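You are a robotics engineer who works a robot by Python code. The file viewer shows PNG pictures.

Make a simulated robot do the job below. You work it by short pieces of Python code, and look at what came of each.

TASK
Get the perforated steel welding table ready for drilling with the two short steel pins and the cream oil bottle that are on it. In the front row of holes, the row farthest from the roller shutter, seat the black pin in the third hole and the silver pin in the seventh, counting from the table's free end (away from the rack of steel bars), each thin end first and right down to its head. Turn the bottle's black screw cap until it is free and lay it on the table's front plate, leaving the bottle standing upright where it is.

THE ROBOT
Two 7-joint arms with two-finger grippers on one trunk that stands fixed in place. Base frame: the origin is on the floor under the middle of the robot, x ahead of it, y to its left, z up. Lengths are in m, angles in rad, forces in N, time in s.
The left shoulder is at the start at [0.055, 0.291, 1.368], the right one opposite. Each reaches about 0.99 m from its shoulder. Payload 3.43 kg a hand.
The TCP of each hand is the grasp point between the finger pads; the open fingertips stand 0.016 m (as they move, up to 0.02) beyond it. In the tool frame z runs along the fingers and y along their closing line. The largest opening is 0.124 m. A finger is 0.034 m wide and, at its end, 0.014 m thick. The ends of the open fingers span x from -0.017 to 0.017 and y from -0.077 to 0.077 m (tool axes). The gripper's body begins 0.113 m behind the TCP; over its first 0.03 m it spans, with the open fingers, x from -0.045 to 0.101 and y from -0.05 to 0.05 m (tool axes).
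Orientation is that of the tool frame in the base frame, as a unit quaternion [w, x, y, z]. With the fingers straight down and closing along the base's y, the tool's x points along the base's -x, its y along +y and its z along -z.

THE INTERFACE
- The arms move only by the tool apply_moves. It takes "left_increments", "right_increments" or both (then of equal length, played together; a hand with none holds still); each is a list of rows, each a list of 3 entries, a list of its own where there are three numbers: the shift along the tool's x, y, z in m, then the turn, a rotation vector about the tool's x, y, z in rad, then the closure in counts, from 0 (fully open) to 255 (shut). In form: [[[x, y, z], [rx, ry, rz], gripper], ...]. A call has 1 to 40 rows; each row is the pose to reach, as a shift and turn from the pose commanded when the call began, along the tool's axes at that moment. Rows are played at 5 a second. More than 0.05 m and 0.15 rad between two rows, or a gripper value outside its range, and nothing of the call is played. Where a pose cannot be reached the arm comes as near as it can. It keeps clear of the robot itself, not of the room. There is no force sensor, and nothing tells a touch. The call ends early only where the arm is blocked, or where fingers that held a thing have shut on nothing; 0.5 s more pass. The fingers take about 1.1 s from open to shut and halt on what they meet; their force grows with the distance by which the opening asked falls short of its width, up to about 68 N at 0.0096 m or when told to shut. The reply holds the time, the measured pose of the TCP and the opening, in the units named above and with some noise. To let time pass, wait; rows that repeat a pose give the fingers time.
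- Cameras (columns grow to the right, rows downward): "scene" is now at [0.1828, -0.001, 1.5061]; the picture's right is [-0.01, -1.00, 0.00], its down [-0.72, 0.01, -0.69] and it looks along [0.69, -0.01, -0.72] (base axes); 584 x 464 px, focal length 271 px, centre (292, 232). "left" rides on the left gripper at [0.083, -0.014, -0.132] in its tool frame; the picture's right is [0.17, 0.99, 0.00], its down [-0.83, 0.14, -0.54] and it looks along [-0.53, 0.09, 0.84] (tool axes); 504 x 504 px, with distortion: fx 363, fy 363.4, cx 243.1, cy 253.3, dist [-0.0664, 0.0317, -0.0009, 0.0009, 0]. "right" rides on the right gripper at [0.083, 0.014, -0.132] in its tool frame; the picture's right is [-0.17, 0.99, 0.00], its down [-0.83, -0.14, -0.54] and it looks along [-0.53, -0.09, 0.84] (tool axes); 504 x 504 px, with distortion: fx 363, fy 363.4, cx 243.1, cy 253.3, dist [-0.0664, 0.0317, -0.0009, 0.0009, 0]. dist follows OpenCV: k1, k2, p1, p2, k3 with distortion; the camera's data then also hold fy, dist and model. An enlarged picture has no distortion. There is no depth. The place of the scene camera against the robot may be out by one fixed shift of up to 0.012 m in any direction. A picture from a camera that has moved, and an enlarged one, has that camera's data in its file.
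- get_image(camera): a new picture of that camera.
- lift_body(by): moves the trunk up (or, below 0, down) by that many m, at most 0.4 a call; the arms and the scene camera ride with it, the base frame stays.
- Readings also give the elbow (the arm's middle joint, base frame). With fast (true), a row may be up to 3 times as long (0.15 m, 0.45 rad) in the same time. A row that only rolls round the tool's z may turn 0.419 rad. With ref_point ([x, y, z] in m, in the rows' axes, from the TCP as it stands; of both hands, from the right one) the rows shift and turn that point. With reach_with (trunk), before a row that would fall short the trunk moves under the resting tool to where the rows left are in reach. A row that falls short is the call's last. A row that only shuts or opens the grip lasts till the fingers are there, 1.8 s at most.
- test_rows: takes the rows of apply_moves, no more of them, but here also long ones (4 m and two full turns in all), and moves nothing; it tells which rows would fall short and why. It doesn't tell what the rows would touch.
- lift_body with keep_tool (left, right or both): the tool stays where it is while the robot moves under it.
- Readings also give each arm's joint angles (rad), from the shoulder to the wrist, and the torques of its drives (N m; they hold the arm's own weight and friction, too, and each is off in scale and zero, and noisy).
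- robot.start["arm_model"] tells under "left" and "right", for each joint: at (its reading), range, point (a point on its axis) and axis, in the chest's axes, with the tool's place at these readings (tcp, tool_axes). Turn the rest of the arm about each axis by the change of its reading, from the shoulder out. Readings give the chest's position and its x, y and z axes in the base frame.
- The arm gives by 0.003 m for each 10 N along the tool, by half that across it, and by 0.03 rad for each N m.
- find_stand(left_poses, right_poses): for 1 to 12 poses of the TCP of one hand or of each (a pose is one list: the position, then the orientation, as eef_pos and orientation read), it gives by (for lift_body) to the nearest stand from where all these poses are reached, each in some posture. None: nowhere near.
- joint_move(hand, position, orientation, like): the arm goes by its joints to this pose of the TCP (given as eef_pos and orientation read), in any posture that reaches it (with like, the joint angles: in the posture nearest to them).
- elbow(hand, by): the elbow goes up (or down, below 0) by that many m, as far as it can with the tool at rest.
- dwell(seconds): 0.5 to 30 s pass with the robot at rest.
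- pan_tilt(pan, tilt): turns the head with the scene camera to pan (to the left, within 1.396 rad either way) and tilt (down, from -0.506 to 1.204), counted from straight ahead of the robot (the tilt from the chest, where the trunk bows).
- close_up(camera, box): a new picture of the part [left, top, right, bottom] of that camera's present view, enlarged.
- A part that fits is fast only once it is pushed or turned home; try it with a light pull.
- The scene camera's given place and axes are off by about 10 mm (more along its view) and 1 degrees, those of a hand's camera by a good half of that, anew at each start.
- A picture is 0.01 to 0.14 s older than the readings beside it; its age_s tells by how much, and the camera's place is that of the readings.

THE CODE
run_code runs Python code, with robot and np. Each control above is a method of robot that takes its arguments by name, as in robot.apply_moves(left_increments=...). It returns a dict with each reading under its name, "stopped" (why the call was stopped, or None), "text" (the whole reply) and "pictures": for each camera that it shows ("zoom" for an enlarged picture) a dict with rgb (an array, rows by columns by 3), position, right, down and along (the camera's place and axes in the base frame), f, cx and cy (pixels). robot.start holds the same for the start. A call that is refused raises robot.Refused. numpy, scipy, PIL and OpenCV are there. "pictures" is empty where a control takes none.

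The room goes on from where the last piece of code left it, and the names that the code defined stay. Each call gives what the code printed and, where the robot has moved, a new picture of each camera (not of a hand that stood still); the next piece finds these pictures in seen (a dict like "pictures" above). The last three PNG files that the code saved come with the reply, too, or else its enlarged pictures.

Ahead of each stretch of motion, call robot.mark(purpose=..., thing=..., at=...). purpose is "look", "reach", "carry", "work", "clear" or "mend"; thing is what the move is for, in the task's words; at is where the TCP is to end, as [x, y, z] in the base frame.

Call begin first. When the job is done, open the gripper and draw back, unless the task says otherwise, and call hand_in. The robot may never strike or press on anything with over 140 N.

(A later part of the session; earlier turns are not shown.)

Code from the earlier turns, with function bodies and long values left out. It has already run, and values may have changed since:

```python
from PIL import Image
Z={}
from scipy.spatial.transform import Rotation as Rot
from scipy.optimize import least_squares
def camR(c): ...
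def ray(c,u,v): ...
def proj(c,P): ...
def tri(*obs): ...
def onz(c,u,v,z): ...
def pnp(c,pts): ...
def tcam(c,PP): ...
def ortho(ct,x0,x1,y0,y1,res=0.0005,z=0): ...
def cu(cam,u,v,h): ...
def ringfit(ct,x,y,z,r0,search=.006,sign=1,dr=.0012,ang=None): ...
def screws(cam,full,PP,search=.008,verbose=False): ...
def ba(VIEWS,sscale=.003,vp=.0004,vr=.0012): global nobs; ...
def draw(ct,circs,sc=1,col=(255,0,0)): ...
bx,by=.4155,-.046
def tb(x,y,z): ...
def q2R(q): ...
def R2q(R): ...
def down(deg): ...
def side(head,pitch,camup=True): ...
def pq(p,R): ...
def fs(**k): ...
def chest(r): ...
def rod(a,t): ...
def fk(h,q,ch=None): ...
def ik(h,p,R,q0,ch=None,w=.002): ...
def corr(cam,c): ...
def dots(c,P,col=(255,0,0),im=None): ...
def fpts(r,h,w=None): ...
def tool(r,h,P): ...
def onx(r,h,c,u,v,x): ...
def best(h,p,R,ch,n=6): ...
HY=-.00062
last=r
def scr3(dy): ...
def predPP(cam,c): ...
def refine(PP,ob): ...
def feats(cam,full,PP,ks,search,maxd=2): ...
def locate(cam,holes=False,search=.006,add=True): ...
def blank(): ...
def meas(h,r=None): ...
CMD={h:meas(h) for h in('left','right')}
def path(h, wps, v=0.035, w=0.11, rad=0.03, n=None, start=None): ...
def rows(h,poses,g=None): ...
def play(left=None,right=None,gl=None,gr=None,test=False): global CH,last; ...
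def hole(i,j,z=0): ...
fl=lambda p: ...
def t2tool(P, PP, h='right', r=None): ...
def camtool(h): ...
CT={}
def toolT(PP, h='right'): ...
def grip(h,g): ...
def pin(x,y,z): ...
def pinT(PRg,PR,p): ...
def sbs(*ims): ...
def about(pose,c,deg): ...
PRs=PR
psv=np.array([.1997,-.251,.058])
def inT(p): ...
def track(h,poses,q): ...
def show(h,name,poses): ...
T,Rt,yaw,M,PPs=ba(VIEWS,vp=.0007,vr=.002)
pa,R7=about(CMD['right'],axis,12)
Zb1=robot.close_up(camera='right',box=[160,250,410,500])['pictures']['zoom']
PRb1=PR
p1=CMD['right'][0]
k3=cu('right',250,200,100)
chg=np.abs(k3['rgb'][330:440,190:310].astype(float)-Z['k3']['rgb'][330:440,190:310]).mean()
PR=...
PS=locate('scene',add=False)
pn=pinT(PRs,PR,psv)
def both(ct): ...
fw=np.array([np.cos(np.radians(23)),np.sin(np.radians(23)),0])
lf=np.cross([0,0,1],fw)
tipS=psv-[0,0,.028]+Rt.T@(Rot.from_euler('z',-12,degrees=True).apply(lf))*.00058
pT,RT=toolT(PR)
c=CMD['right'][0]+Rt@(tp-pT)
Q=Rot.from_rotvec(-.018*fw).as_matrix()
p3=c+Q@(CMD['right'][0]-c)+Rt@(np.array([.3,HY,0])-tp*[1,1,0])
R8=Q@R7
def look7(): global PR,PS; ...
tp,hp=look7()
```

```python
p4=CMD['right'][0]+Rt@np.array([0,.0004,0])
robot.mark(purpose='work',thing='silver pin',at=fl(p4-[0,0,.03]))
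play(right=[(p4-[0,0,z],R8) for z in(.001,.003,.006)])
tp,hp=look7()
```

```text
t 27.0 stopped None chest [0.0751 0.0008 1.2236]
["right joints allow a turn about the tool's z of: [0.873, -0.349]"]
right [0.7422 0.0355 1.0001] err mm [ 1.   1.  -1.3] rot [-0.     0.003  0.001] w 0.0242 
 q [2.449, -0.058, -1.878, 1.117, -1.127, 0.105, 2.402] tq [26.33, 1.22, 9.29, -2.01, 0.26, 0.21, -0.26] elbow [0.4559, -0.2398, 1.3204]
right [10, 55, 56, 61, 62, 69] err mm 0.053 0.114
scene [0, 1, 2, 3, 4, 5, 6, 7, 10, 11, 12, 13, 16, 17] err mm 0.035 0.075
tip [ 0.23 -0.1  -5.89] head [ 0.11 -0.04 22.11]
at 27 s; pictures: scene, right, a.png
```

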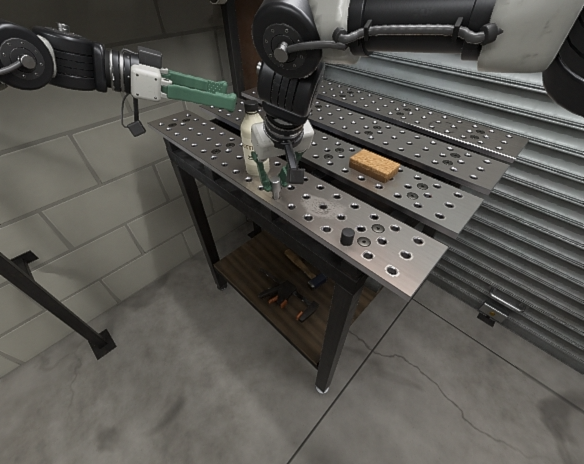

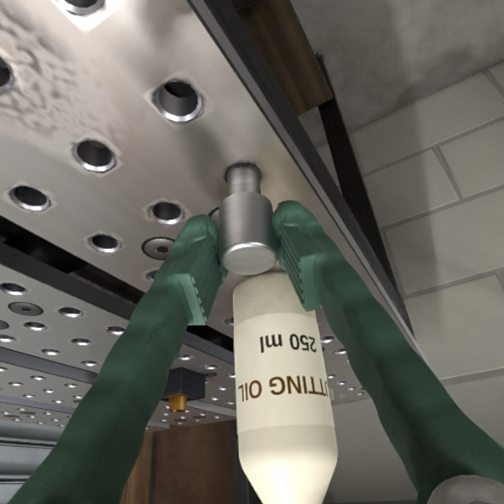

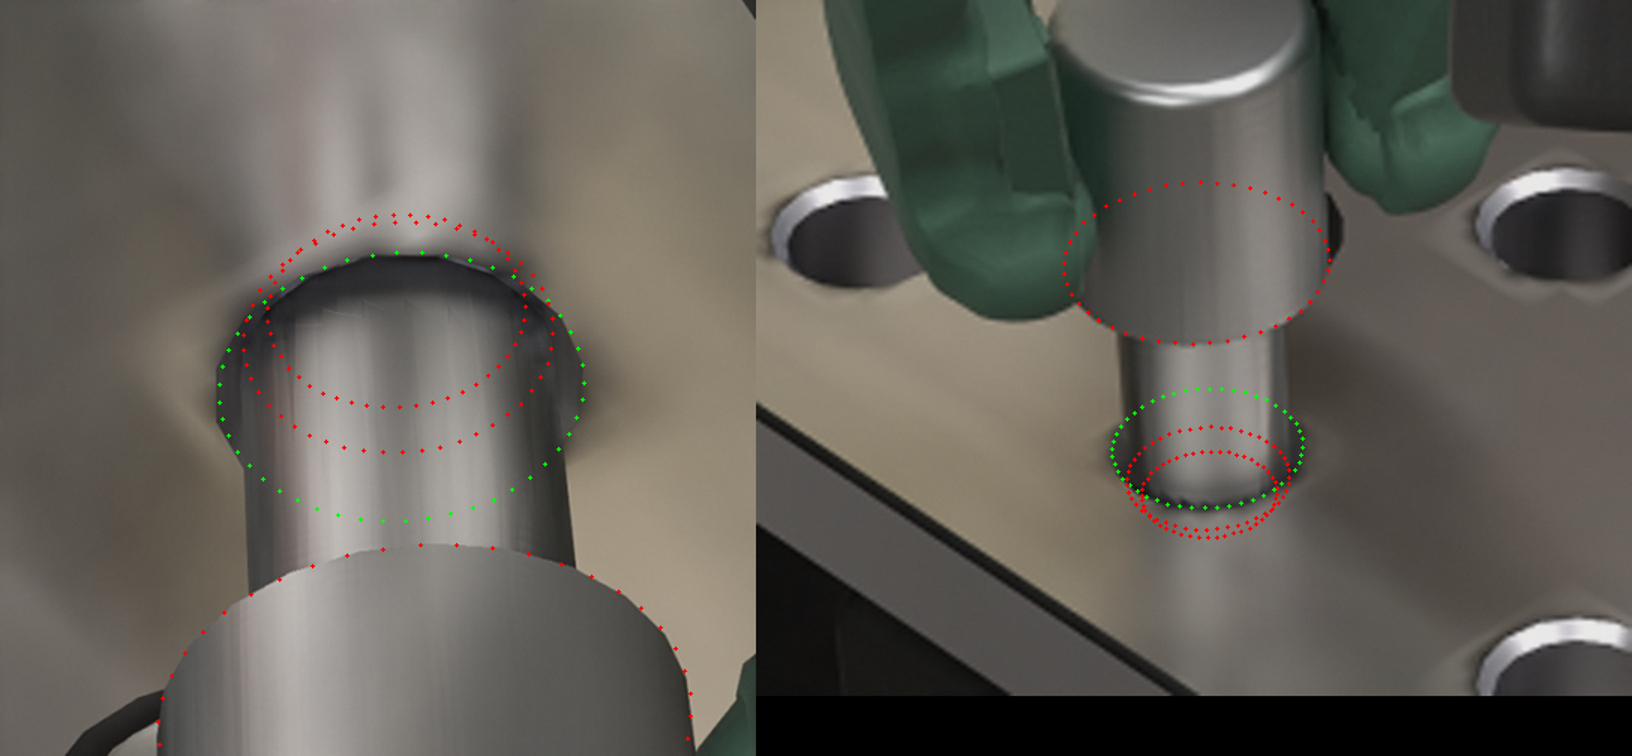

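```python
p5=CMD['right'][0]
play(right=[(p5-[0,0,z],R8) for z in(.003,.008,.013,.018,.022,.0245)])
PR=locate('right',holes=True,add=False);PS=locate('scene',add=False);print(pinT(PRs,PR,psv))
Z['k3']=cu('right',250,200,100);Z['k4']=cu('scene',*proj(tcam(seen['scene'],PS),[.3,0,.02])[0],20)
sbs(draw(tcam(Z['k3'],PR),pin(.3,HY,0)[:2]),draw(tcam(Z['k4'],PS),pin(.3,HY,0)[:2])).save('a.png')
Z['lc']=cu('left',245,165,42)
sbs(Z['lc']['rgb'],draw(tcam(Zb1,PRb1),[(bx,by,z,.03) for z in(.005,.04,.07,.1)])).save('b.png')
```

```text
t 28.3 stopped None chest [0.0745 0.0003 1.2242]
["right joints allow a turn about the tool's z of: [0.873, -0.349]"]
right [0.741  0.0353 0.9783] err mm [-0.2  0.8  1.4] rot [ 0.003 -0.    -0.003] w 0.0242 
 q [2.409, -0.056, -1.883, 1.119, -1.108, 0.072, 2.4] tq [22.63, -0.39, 7.82, -0.13, 0.19, 0.64, -0.18] elbow [0.4628, -0.2401, 1.3062]
right [10, 69] err mm 0.004 0.004
scene [0, 1, 2, 3, 4, 5, 6, 7, 10, 11, 12, 13, 14, 16, 17] err mm 0.031 0.087
[ 0.3004 -0.0008  0.0001]
at 28 s; pictures: scene, right, a.png, b.png
```

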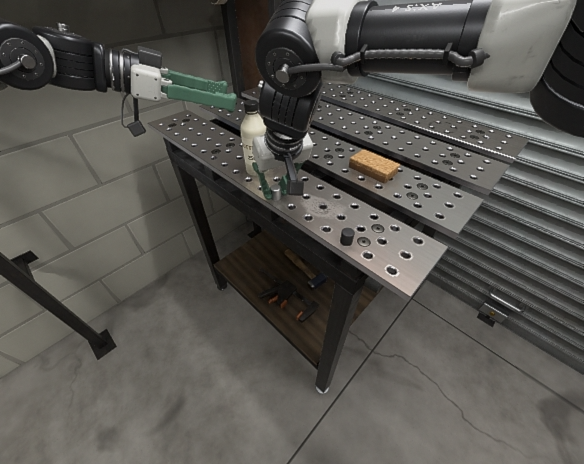

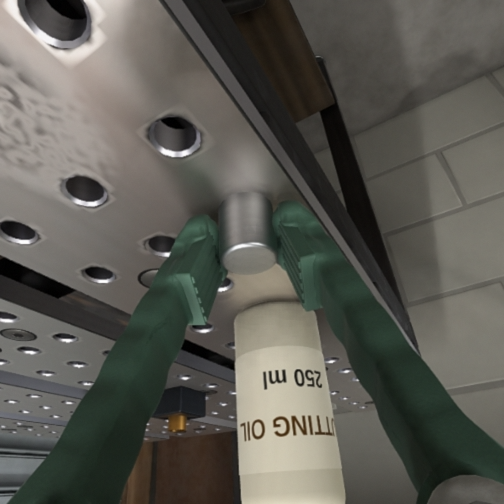

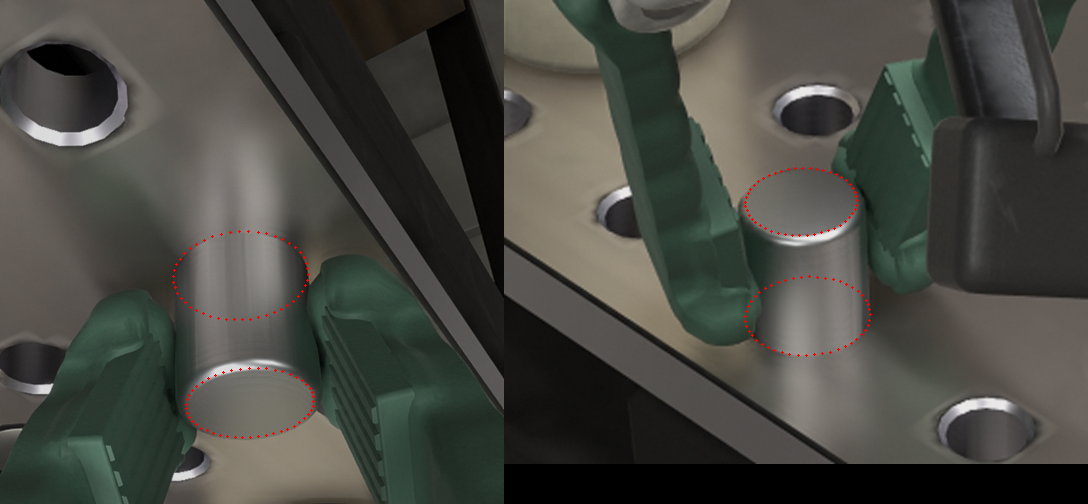

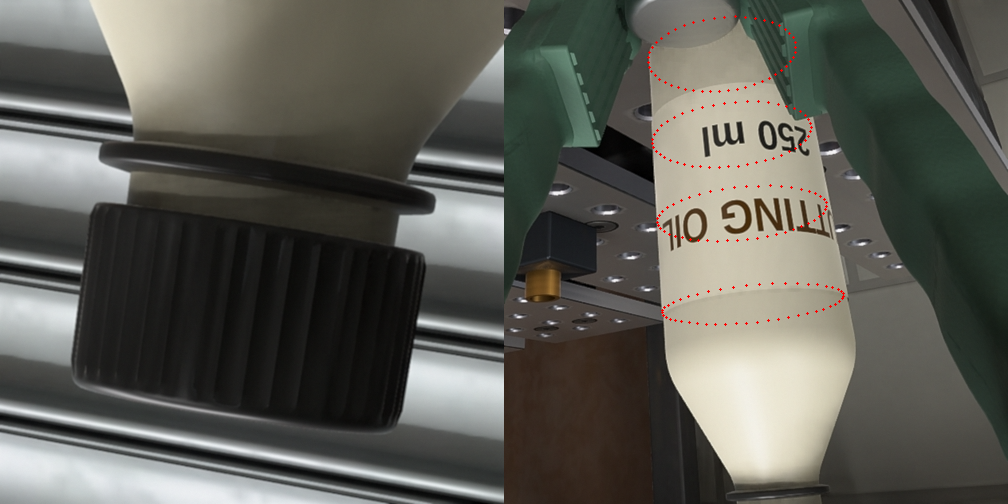

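```python
bx,by=.4158,-.0455
RH=side(65,27,False);gH=tb(bx,by,.068)+RH[:,2]*.006;preH=gH-RH[:,2]*.06
p=CMD['right'][0]
ps=path('right',[(p+[0,0,.055],R8),(preH,RH)],rad=.025)
t=play(right=ps+path('right',[(gH,RH)],start=ps[-1]),test=True)
print(np.array([np.r_[inT(a),inT(a+R@[.101,.014,-.113])] for a,R in ps]))
if 'every row' in t['text']:
    robot.mark(purpose='clear',thing='silver pin',at=fl(p+[0,0,.05]))
    grip('right',165)
    robot.mark(purpose='reach',thing='cream oil bottle',at=fl(gH))
    play(right=ps,gr=np.interp(range(len(ps)),[1,len(ps)-2],[165,60]))
    PR=locate('right',holes=True,add=False);PS=locate('scene',add=False)
    pT,RT=toolT(PR);print(pT,RT.T@(np.array([bx,by,.068])-pT))
    Z['k3']=cu('right',250,200,200)
    sbs(draw(tcam(Z['k3'],PR),[(bx,by,z,.0305) for z in(.005,.04,.07,.1)]),cu('scene',280,150,90)['rgb']).save('a.png')
```

```text
every row is in reach
[[ 0.3006 -0.0008  0.0406  0.1781  0.065   0.1025]
 [ 0.301  -0.0011  0.066   0.178   0.0643  0.1275]
 [ 0.3047 -0.0044  0.0819  0.1772  0.0562  0.1386]
 [ 0.3117 -0.0105  0.0838  0.1766  0.0409  0.1316]
 [ 0.3188 -0.0167  0.0849  0.1773  0.0246  0.1228]
 [ 0.3259 -0.0229  0.0859  0.1795  0.0079  0.1136]
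 [ 0.3331 -0.0292  0.087   0.1832 -0.0091  0.1042]
 [ 0.3402 -0.0354  0.088   0.1884 -0.0263  0.0945]
 [ 0.3474 -0.0417  0.0891  0.1952 -0.0436  0.0848]
 [ 0.3545 -0.0479  0.0901  0.2036 -0.0608  0.075 ]
 [ 0.3617 -0.0541  0.0912  0.2135 -0.0779  0.0655]
 [ 0.3676 -0.0593  0.0921  0.223  -0.0919  0.0576]
 [ 0.3706 -0.0619  0.0925  0.2281 -0.0988  0.0538]]
t 29.1 stopped None chest [0.0746 0.0005 1.2242]
["right joints allow a turn about the tool's z of: [0.873, -0.349]"]
right [0.7396 0.0365 0.9758] err mm [-1.6  2.  -1.1] rot [0.002 0.012 0.001] w 0.0442 
 q [2.407, -0.058, -1.883, 1.115, -1.11, 0.079, 2.398] tq [26.86, 1.7, 7.99, -2.28, 0.53, -0.3, -0.19] elbow [0.4626, -0.2383, 1.3064]
t 32.2 stopped None chest [0.0735 0.0009 1.2236]
["right joints allow a turn about the tool's z of: [2.967, -5.061]"]
right [0.8342 0.0409 1.0403] err mm [ 0.3  0.1 -2. ] rot [-0.003  0.001  0.004] w 0.0947 
 q [2.215, 0.281, -1.852, 1.07, -0.244, 0.386, 1.59] tq [29.9, -0.62, 10.19, 0.18, 1.95, -0.09, -0.09] elbow [0.4659, -0.3679, 1.2348]
right [17, 72, 74, 80, 86, 92] err mm 0.035 0.062
scene [0, 1, 2, 3, 4, 5, 6, 9, 10, 16, 17] err mm 0.034 0.067
[ 0.3694 -0.0609  0.0894] [-0.0033 -0.0016  0.0532]
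at 32 s; pictures: scene, right, a.png
```

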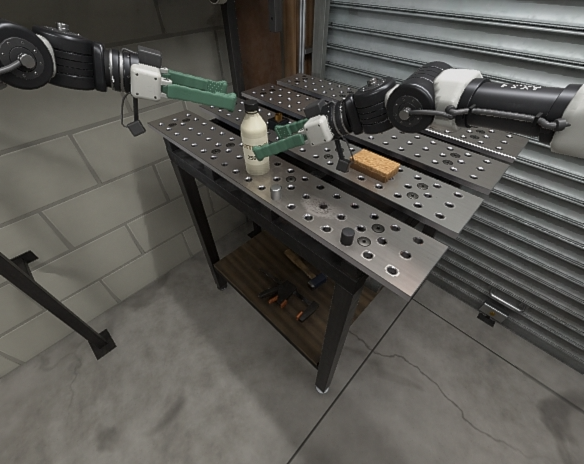

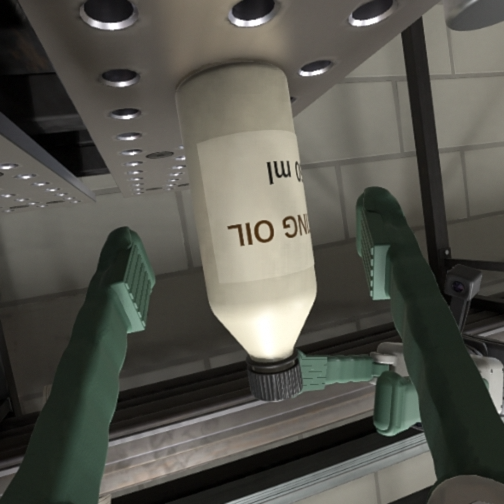

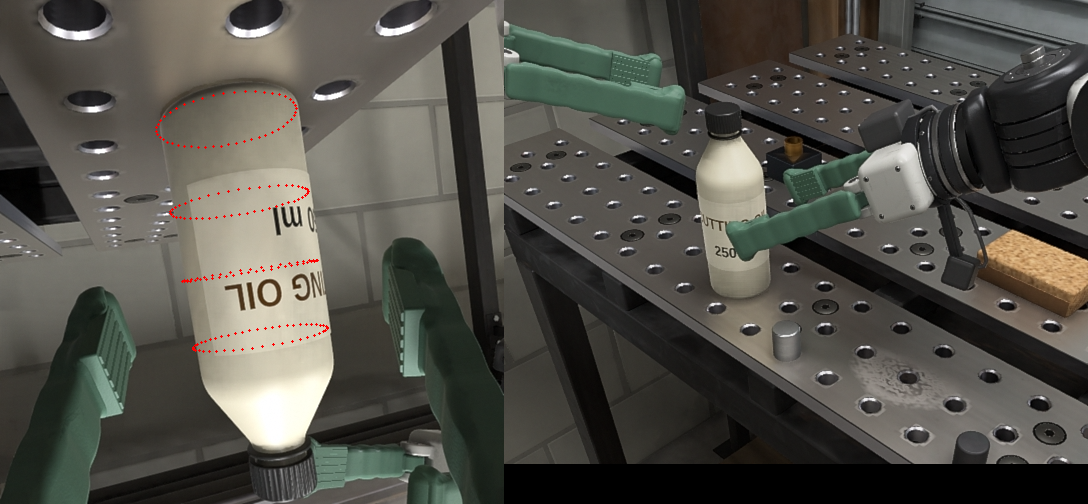

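```python
Z['m1']=cu('scene',237,102,22);Z['m2']=cu('right',290,372,48);Z['m3']=cu('left',338,272,65);Z['m4']=cu('left',140,245,65);Z['lc']=cu('left',245,165,42)
cp=lambda x,y:[(x,y,.1685,.0145),(x,y,.1525,.015),(x,y,.148,.0152),(x,y,.11,.0305)]
Image.fromarray(draw(tcam(Z['m1'],PS),cp(bx,by),2)).save('a.png')
Image.fromarray(draw(tcam(Z['m2'],PR),cp(bx,by),2)).save('b.png')
Image.fromarray(np.hstack([Z['m4']['rgb'],Z['m3']['rgb']])).resize((1512,756),Image.BICUBIC).save('c.png')
```

```text
at 32 s; pictures: a.png, b.png, c.png
```

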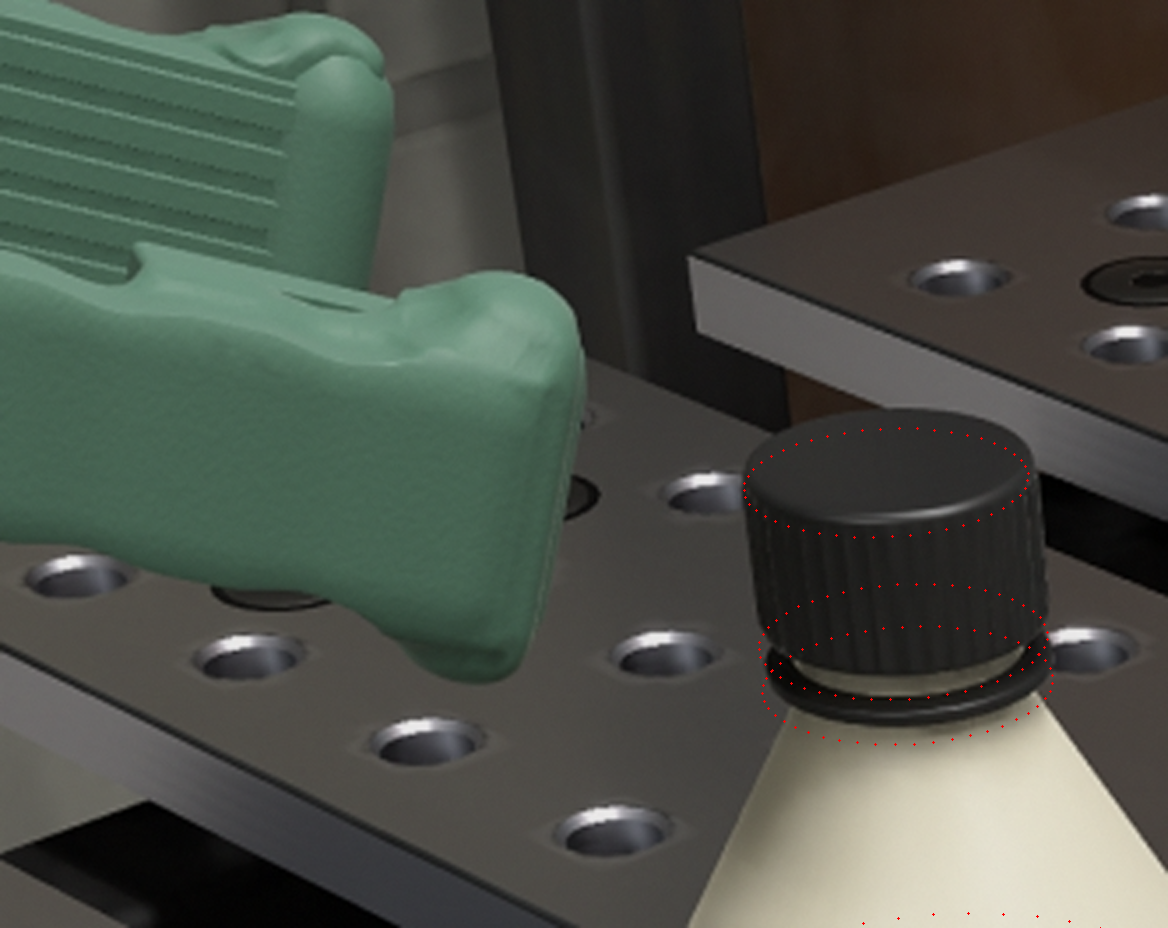

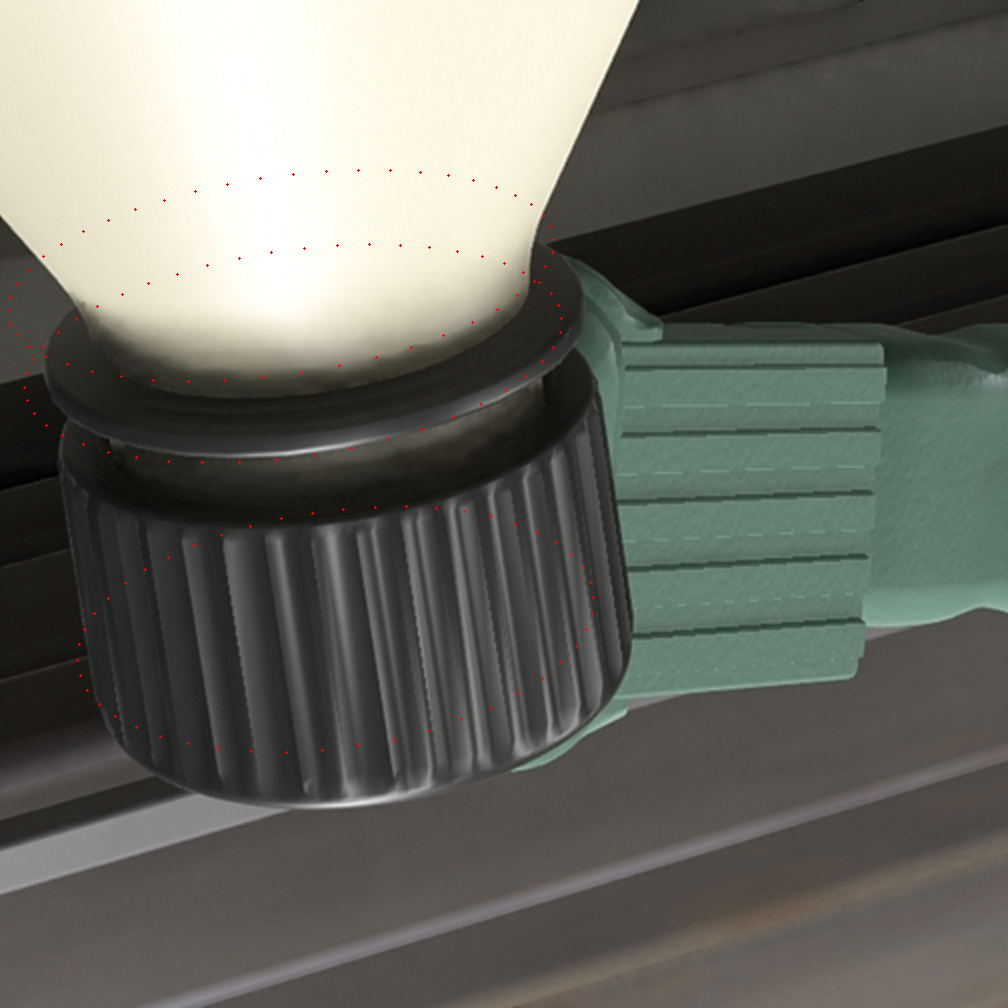

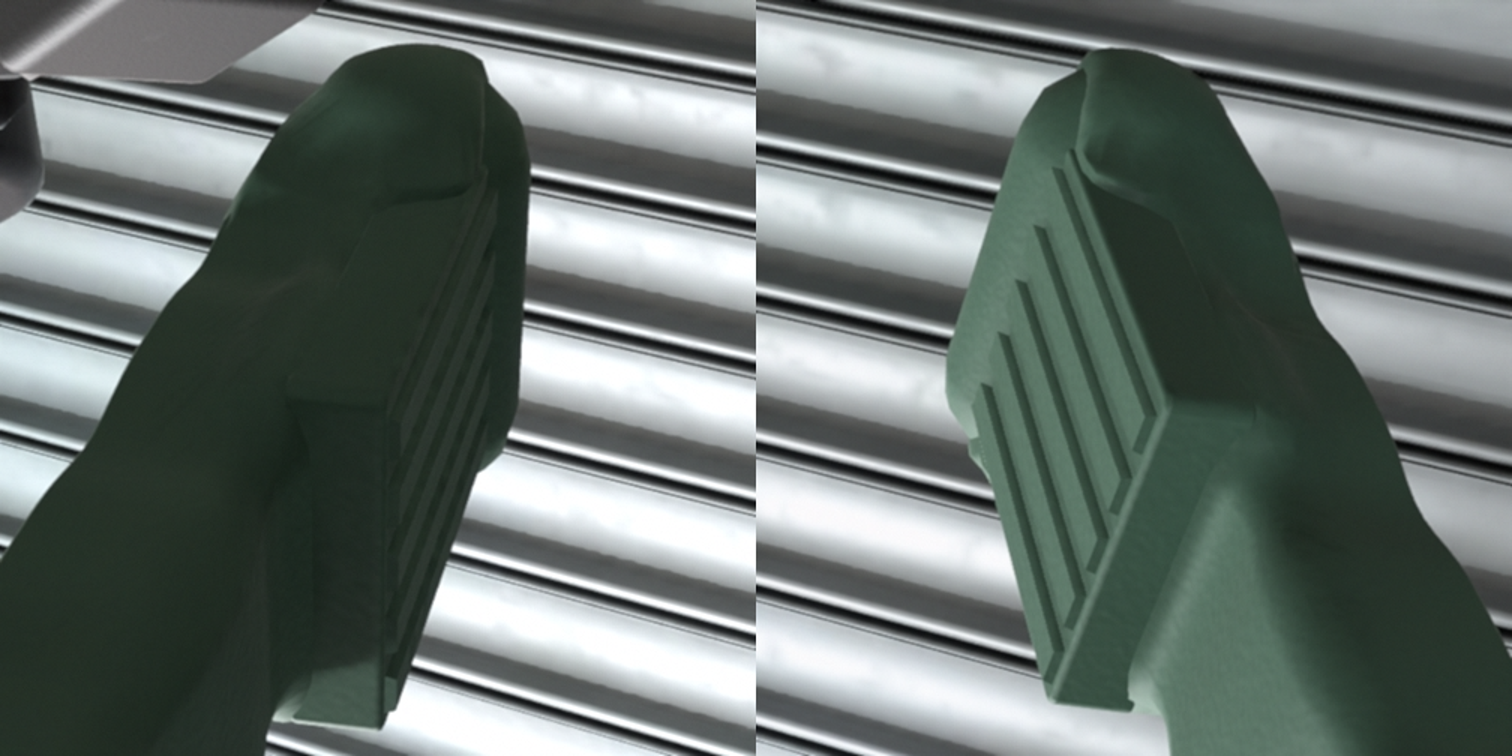

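```python
obs=[(tcam(Z['m1'],PS),909.5/2,660.5/2),(tcam(Z['m2'],PR),157,167),(tcam(Z['sc'],PPs[0]),289,197.5),(tcam(Z['la'],PPs[2]),242.5,271),(tcam(Zb1,PRb1),274.5,492)]
ringT,e=tri(*obs);print(ringT,e)
def ang(c,a,b): return np.arccos(ray(c,*a)[1]@ray(c,*b)[1])
for c,a,b in[(obs[0][0],(383,334),(526.5,326.5)),(obs[1][0],(22.5,184),(291.5,150)),(obs[4][0],(224,495),(325,489))]:
    print('ring d',2*np.sin(ang(c,a,b)/2)*np.linalg.norm(ringT-c['position']))
a0,b0=camtool('left');print(a0)
def intool(c,a,b):
    d=dict(c);d['position']=a;d['right'],d['down'],d['along']=b.T;return d
def fres(p):
    yb,yt=.0337,.0324+p[3]
    L=[('m3',(.012,yb,-.022),(1168-756,403)),('m3',(-.012,yb,-.022),(1053-756,703)),('m4',(.012,-yb,-.022),(387,406)),('m4',(-.012,-yb,-.022),(383,729)),
       ('m3',(.0094,yb-.0006,-.022),(1145-756,436)),('m3',(0,yb-.0006,-.022),(1097-756,556)),('m3',(-.0094,yb-.0006,-.022),(1052-756,666)),('m3',(.0097,yt,.0064),(1052-756,182)),('m3',(-.0097,yt,.0074),(978-756,398))]
    return np.concatenate([proj(intool(Z[k],p[:3],b0),np.array(P))[0]-np.array(uv)/1.5 for k,P,uv in L])
r_=least_squares(fres,np.r_[a0,0],x_scale=.001);print(r_.x,r_.fun.round(1))
CT['left']=(r_.x[:3],b0)
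def ringtool(zc,a,b,D=.0300):
    c=intool(zc,*CT['left']);o,d1=ray(c,*a);_,d2=ray(c,*b);m=(d1+d2)/np.linalg.norm(d1+d2);return o+m*D/2/np.sin(np.arccos(d1@d2)/2)
rt=ringtool(Z['lc'],(99.5,152),(436,205));pL,RL=meas('left');print(rt,'ring by left',pL+RL@rt,inT(pL+RL@rt))
# check with pad corners seen by right cam and scene
for P,c,uv in[((.012,.0337,-.022),obs[1][0],(882/2,343/2)),((-.012,.0337,-.022),obs[1][0],(857/2,678/2)),((-.012,-.0337,-.022),obs[0][0],(135/2,243/2)),((0,.033,.007),obs[0][0],(277/2,213/2))]:
    w=inT(pL+RL@np.array(P));o,d=ray(c,*uv);v=w-o;print('true-model',-(v-d*(v@d))*1000,'dir',d)
cl=intool(Z['lc'],*CT['left']);up=RL.T@[0,0,1]
for nm,uv in[('cap bottom',(260,229)),('cap top',(237,408))]:
    o,d=ray(cl,*uv);s_=np.linalg.lstsq(np.c_[up,-d],o-rt,rcond=None)[0];print(nm,s_[0])
```

```text
[ 0.4136 -0.0444  0.1511] [0.0002, 0.0004, 0.0001, 0.0003, 0.0003]
ring d 0.029831109665931343
ring d 0.0297136097536184
ring d 0.028976707722786436
[ 0.0825 -0.0121 -0.1177]
[ 0.0775 -0.0114 -0.1193  0.0006] [-0.1 -0.2 -0.5 -2.5 -0.4 -2.2 -0.  -1.  -0.5  0.3  0.4  0.8  1.7  1.9 -0.1  3.3 -0.4  0.3]
[0.0203 0.0005 0.0694] ring by left [0.8539 0.0863 1.1021] [ 0.417  -0.044   0.1523]
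true-model [-0.1227  0.8515 -0.6193] dir [0.8365 0.396  0.3788]
true-model [-0.5     0.6287  0.393 ] dir [0.8144 0.3664 0.45  ]
true-model [-1.4843 -1.3684 -1.7762] dir [ 0.8168 -0.4893 -0.3056]
true-model [-1.6206 -1.6822 -1.4889] dir [ 0.8061 -0.5081 -0.3034]
cap bottom 0.00437789283757208
cap top 0.02019622888080358
at 32 s; pictures: none, as the robot has not moved
```

```python
bx,by=ringT[:2]
d=Rt@(np.array([bx,by,.069])-(pT+RT@[0,0,-.007]));gH=CMD['right'][0]+d;print(d)
AX=np.array([.8536,.0861,1.1021]);GC=np.array([.0125,0,.002])
def capPose(a,dz=0):
    R=side(a,20,False);return AX+[0,0,.0044+.006+dz]-R@GC,R
pr=path('right',[(gH,RH)],n=6);pl=path('left',[capPose(-68)],n=6)
t=play(left=pl,right=pr,test=True)
if 'every row' in t['text']:
    robot.mark(purpose='reach',thing='cream oil bottle and its black screw cap',at=fl(gH))
    play(left=pl,right=pr,gl=155,gr=[60,60,60,70,80,90])
    PS=locate('scene',add=False)
    Z['n1']=cu('scene',252,125,55);Z['n2']=cu('left',240,240,100);Z['n3']=cu('right',255,255,130)
    sbs(Z['n1']['rgb'],Z['n2']['rgb'],Z['n3']['rgb']).save('a.png')
```

```text
[ 0.0221  0.0486 -0.0236]
every row is in reach
t 34.0 stopped None chest [0.0736 0.001  1.2236]
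["left joints allow a turn about the tool's z of: [5.236, -2.793]", "right joints allow a turn about the tool's z of: [3.316, -5.236]"]
left [0.8547 0.0847 1.1256] err mm [0.2 0.8 0.7] rot [-0.     0.001 -0.001] w 0.0479 
 q [2.229, 0.476, -1.695, 0.993, -0.328, 0.67, 1.436] tq [28.83, -0.81, 11.05, -3.15, 2.16, 0.02, 0.11] elbow [0.4454, 0.4381, 1.2416]
right [0.8565 0.0909 1.0161] err mm [ 0.5  1.5 -2.5] rot [-0.     0.006 -0.004] w 0.0804 
 q [2.15, 0.103, -1.843, 0.82, -0.244, 0.442, 1.571] tq [31.03, -0.14, 8.77, -0.45, 2.06, -0.04, -0.15] elbow [0.4774, -0.3031, 1.21]
scene [0, 1, 2, 3, 4, 5, 9, 11, 16, 17] err mm 0.036 0.06
at 34 s; pictures: scene, right, left, a.png
```

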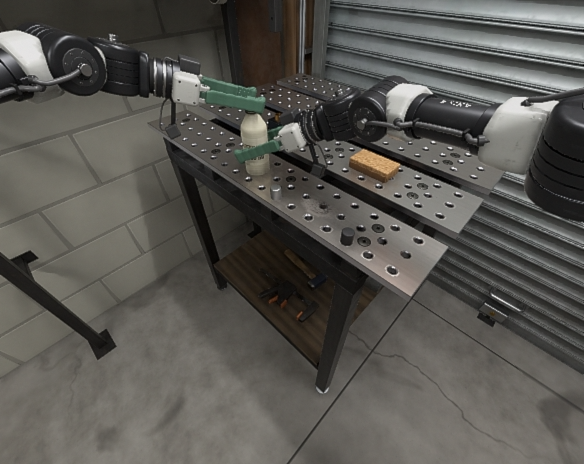

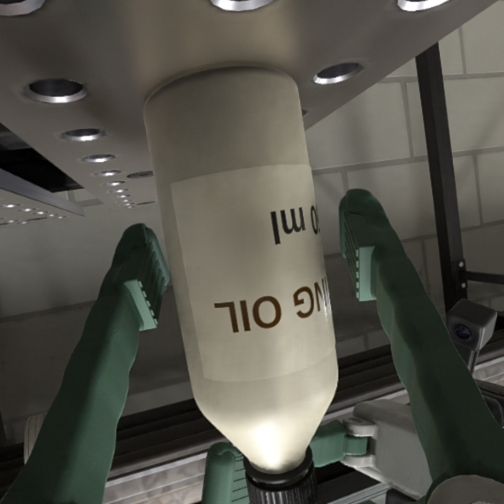

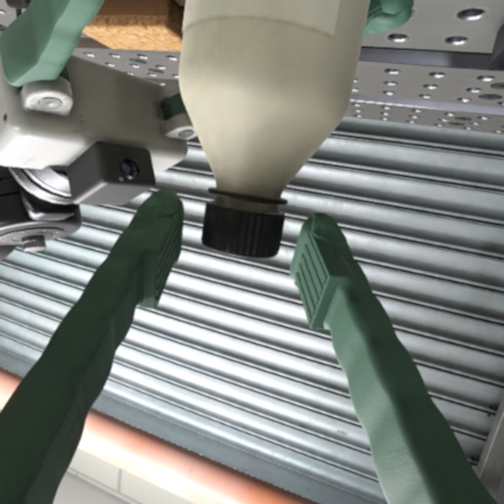

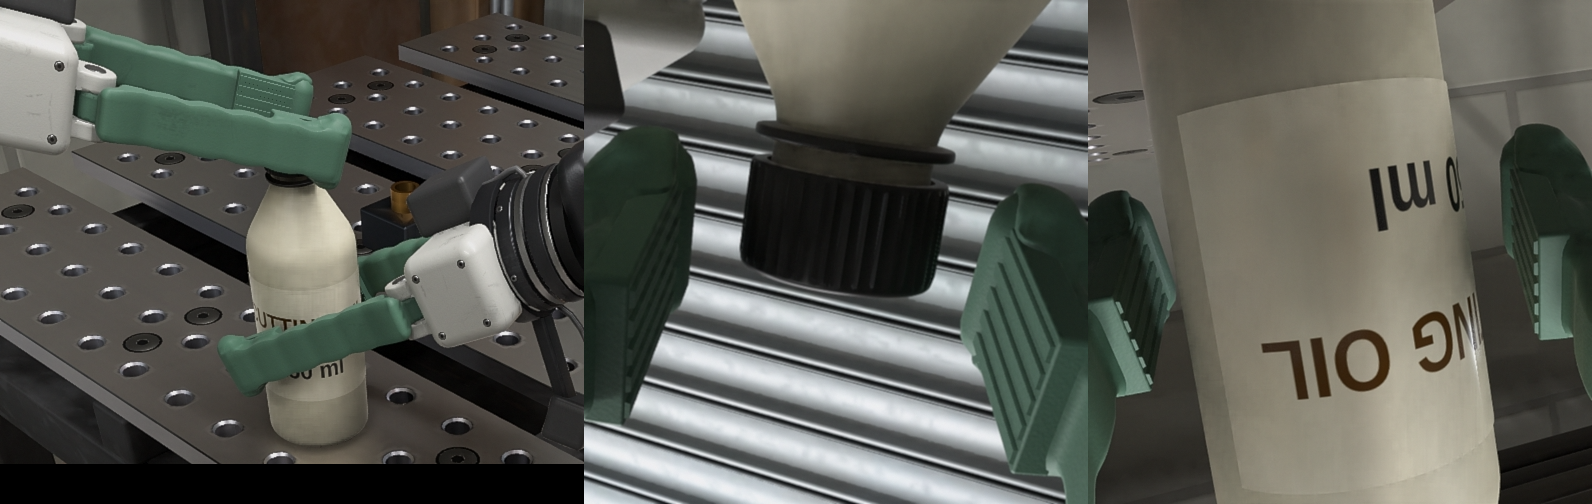

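```python
c=intool(Z['n3'],*CT['right']);o,d1=ray(c,1174-1088,270);_,d2=ray(c,1469-1088,225);m=(d1+d2)/np.linalg.norm(d1+d2);bc=o+m*.0305/np.sin(np.arccos(d1@d2)/2);print('bottle in right tool',bc)
print('ring in left tool',ringtool(Z['n2'],(756-584,127),(956-584,158),.0298),'want',GC-capPose(-68)[1].T@[0,0,.0104])
if abs(bc[1])<.0025:
    robot.mark(purpose='reach',thing='cream oil bottle',at=fl(gH))
    p=gH+RH[:,1]*bc[1]*.8
    play(right=[(p,RH)]*3,gr=[110,125,143])
    Z['n2']=cu('left',246,225,48);Z['n3']=cu('right',255,255,130)
    sbs(Z['n2']['rgb'],Z['n3']['rgb']).save('a.png')
    play(left=[capPose(a) for a in range(-64,30,4)],test=True)
```

```text
bottle in right tool [ 0.0058 -0.0008 -0.005 ]
ring in left tool [ 0.0238 -0.0007  0.0049] want [0.0223 0.     0.0056]
t 35.8 stopped None chest [0.0735 0.001  1.2236]
["right joints allow a turn about the tool's z of: [3.316, -5.236]"]
right [0.8574 0.0917 1.0166] err mm [ 0.9  2.6 -2. ] rot [-0.002  0.005 -0.005] w 0.056 
 q [2.15, 0.103, -1.843, 0.817, -0.244, 0.443, 1.569] tq [29.84, -1.46, 8.86, -0.91, 2.03, -0.06, -0.23] elbow [0.4774, -0.3031, 1.21]
every row is in reach
at 36 s; pictures: scene, right, a.png
```

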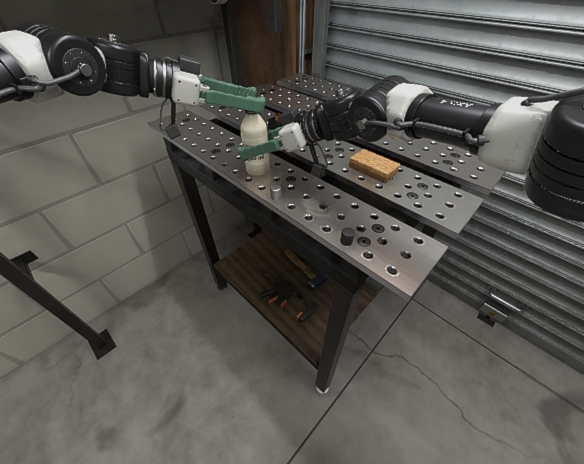

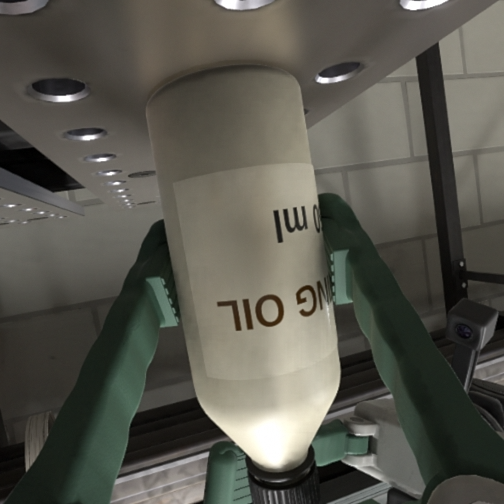

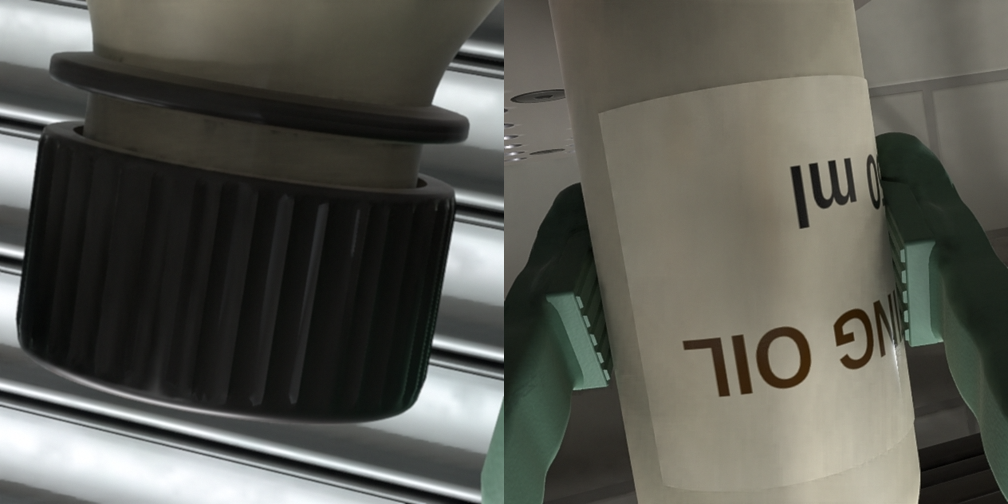

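```python
rt=ringtool(Z['n2'],(50,64),(470,128),.0298);pL,RL=meas('left');print(rt,pL+RL@rt,CMD['left'][0]+CMD['left'][1]@rt)
AX[:2]=(pL+RL@rt)[:2]-[.0002,.0004];print(AX)
robot.mark(purpose='work',thing="bottle's black screw cap",at=fl(capPose(18)[0]))
play(left=[CMD['left']],right=[CMD['right']],gl=[220],gr=[155])
def state(save=True):
    global PS
    Z['n1']=cu('scene',254,128,55);Z['n2']=cu('left',244,225,62);Z['n3']=cu('right',255,330,174)
    if save: sbs(Z['n1']['rgb'],Z['n2']['rgb'],Z['n3']['rgb']).save('a.png')
state();Image.open('a.png').save('b.png')
if .022<last['left_gripper_width']<.033:
    play(left=[capPose(a,(a+68)/360*.003) for a in(-66,-62,-57,-51,-45,-40)])
    state()
```

```text
[ 0.0241 -0.0009  0.005 ] [0.8526 0.0877 1.1015] [0.8523 0.0868 1.1006]
[0.8524 0.0873 1.1021]
t 36.8 stopped None chest [0.0734 0.001  1.2236]
["left joints allow a turn about the tool's z of: [5.236, -2.793]", "right joints allow a turn about the tool's z of: [3.316, -5.236]"]
left [0.8543 0.0843 1.1257] err mm [-0.2  0.4  0.8] rot [-0.003 -0.001  0.002] w 0.0248 
 q [2.229, 0.478, -1.693, 1.002, -0.328, 0.66, 1.438] tq [29.34, -0.67, 10.93, -3.42, 2.1, 0.12, 0.11] elbow [0.4466, 0.4399, 1.2403]
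right [0.8575 0.0917 1.0167] err mm [ 1.   2.6 -1.9] rot [-0.002  0.007 -0.008] w 0.056 
 q [2.15, 0.103, -1.843, 0.82, -0.246, 0.436, 1.573] tq [30.21, -0.51, 9.36, 0.29, 2.01, -0.01, -0.17] elbow [0.4774, -0.3031, 1.21]
t 38.5 stopped None chest [ 0.0748 -0.0009  1.226 ]
["left joints allow a turn about the tool's z of: [5.236, -2.618]"]
left [0.8555 0.0839 1.1265] err mm [ 1.3 -1.9  1.3] rot [-0.003 -0.006 -0.021] w 0.0204 
 q [2.213, 0.592, -1.628, 1.452, -0.344, -0.108, 1.677] tq [26.54, -0.33, 12.57, -1.95, 1.71, -0.12, 0.27] elbow [0.4272, 0.4809, 1.2361]
at 38 s; pictures: scene, right, left, b.png, a.png
```

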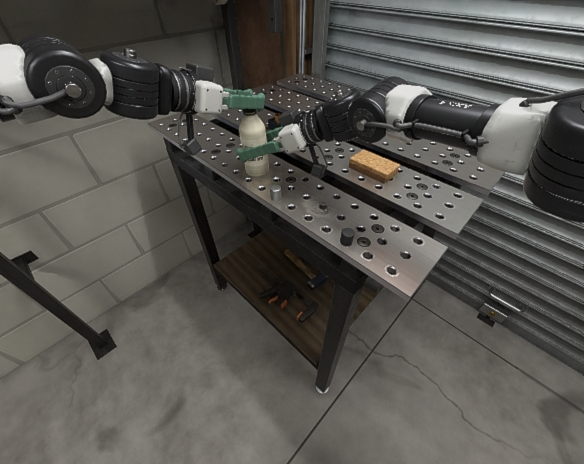

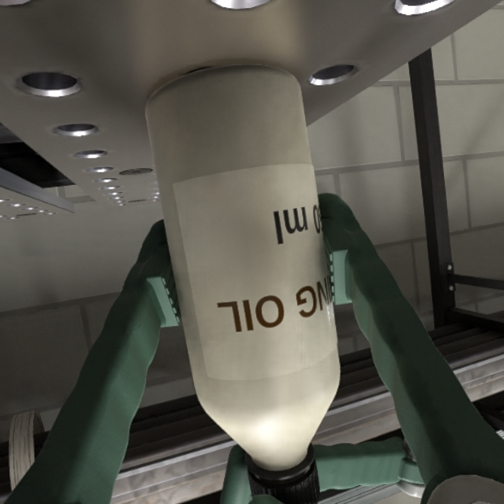

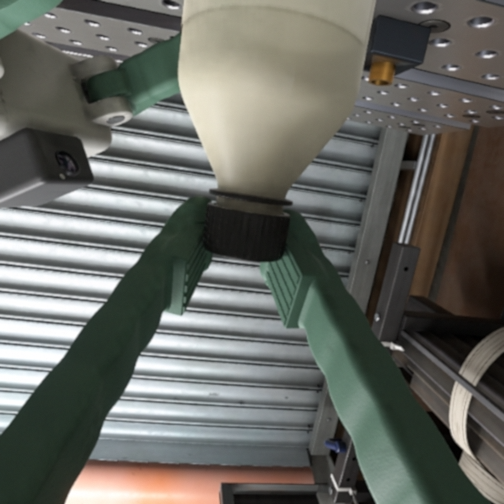

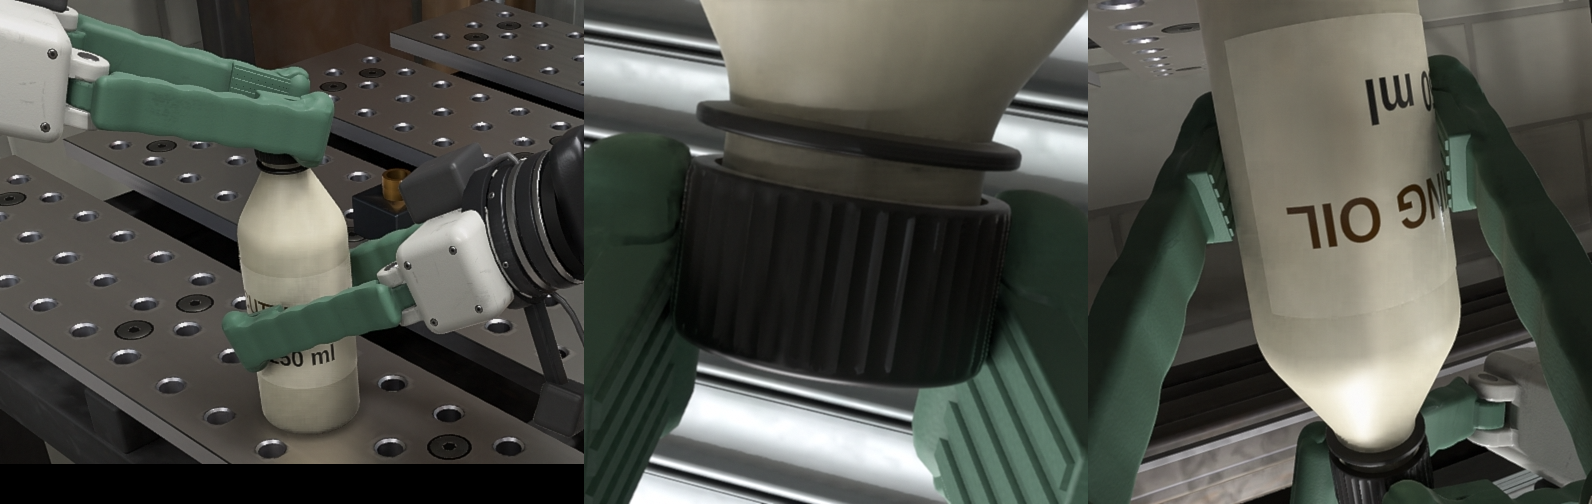

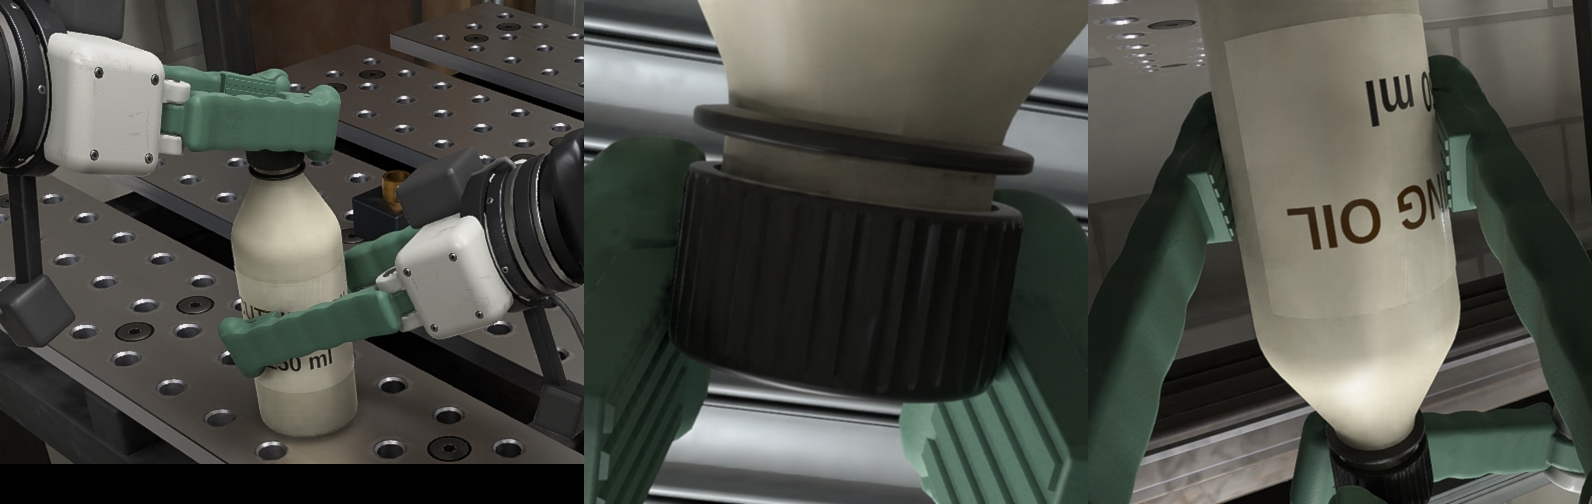

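```python
print(last['text'])
p,R=meas('right');print((p-CMD['right'][0])*1000,Rot.from_matrix(R@CMD['right'][1].T).as_rotvec())
A=np.array(Image.open('b.png'));B=np.array(Image.open('a.png'))
print('before',ringtool(Z['n2'],(696-584,110),(1021-584,159),.0298),'after',ringtool(Z['n2'],(693-584,114),(1033-584,163),.0298))
Image.fromarray(np.hstack([A[390:504,1310:1450],B[390:504,1310:1450]])).resize((1400,570),Image.BICUBIC).point(lambda v:min(255,v*2)).save('c.png')
Z['q0']=cu('right',282,470,42)
PS=locate('scene',add=False)
Z['q1']=cu('scene',254,138,45)
sbs(np.clip(Z['q0']['rgb']*2.,0,255).astype(np.uint8),draw(tcam(Z['q1'],PS),[(bx,by,.005,.0305),(bx,by,.11,.0305),(bx,by,.1511,.015)])).save('d.png')
```

```text
t: 38.5
left_eef_pos: [0.8555, 0.0839, 1.1265]
left_orientation: [0.54, 0.288, 0.765, -0.202]
left_gripper_width: 0.0204
left_joint angles: [2.213, 0.592, -1.628, 1.452, -0.344, -0.108, 1.677]
left_joint torques: [26.54, -0.33, 12.57, -1.95, 1.71, -0.12, 0.27]
left_elbow: [0.4272, 0.4809, 1.2361]
right_eef_pos: [0.8538, 0.0925, 1.0168]
right_orientation: [0.44, -0.469, 0.713, 0.279]
right_gripper_width: 0.056
right_joint angles: [2.149, 0.101, -1.852, 0.817, -0.234, 0.454, 1.55]
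right_joint torques: [31.24, 3.79, 8.11, -3.83, 1.55, -1.96, 0.61]
right_elbow: [0.474, -0.3004, 1.2102]
left joints allow a turn about the tool's z of: [5.236, -2.618]
trunk travel left (down, up): [-0.367, 0.223]
chest position: [0.0748, -0.0009, 1.226]
chest axes: [[0.8434, 0.0, -0.5373], [0.0, 1.0, 0.0], [0.5373, 0.0, 0.8434]]
head pan, tilt: [-0.01, 0.808]
[-2.7489  3.3905 -1.8493] [-0.0093 -0.0121  0.0201]
before [ 0.024  -0.0002  0.0047] after [ 0.0261 -0.0002 -0.0008]
scene [0, 1, 2, 3, 4, 5, 9, 11, 16, 17] err mm 0.037 0.056
at 38 s; pictures: c.png, d.png
```

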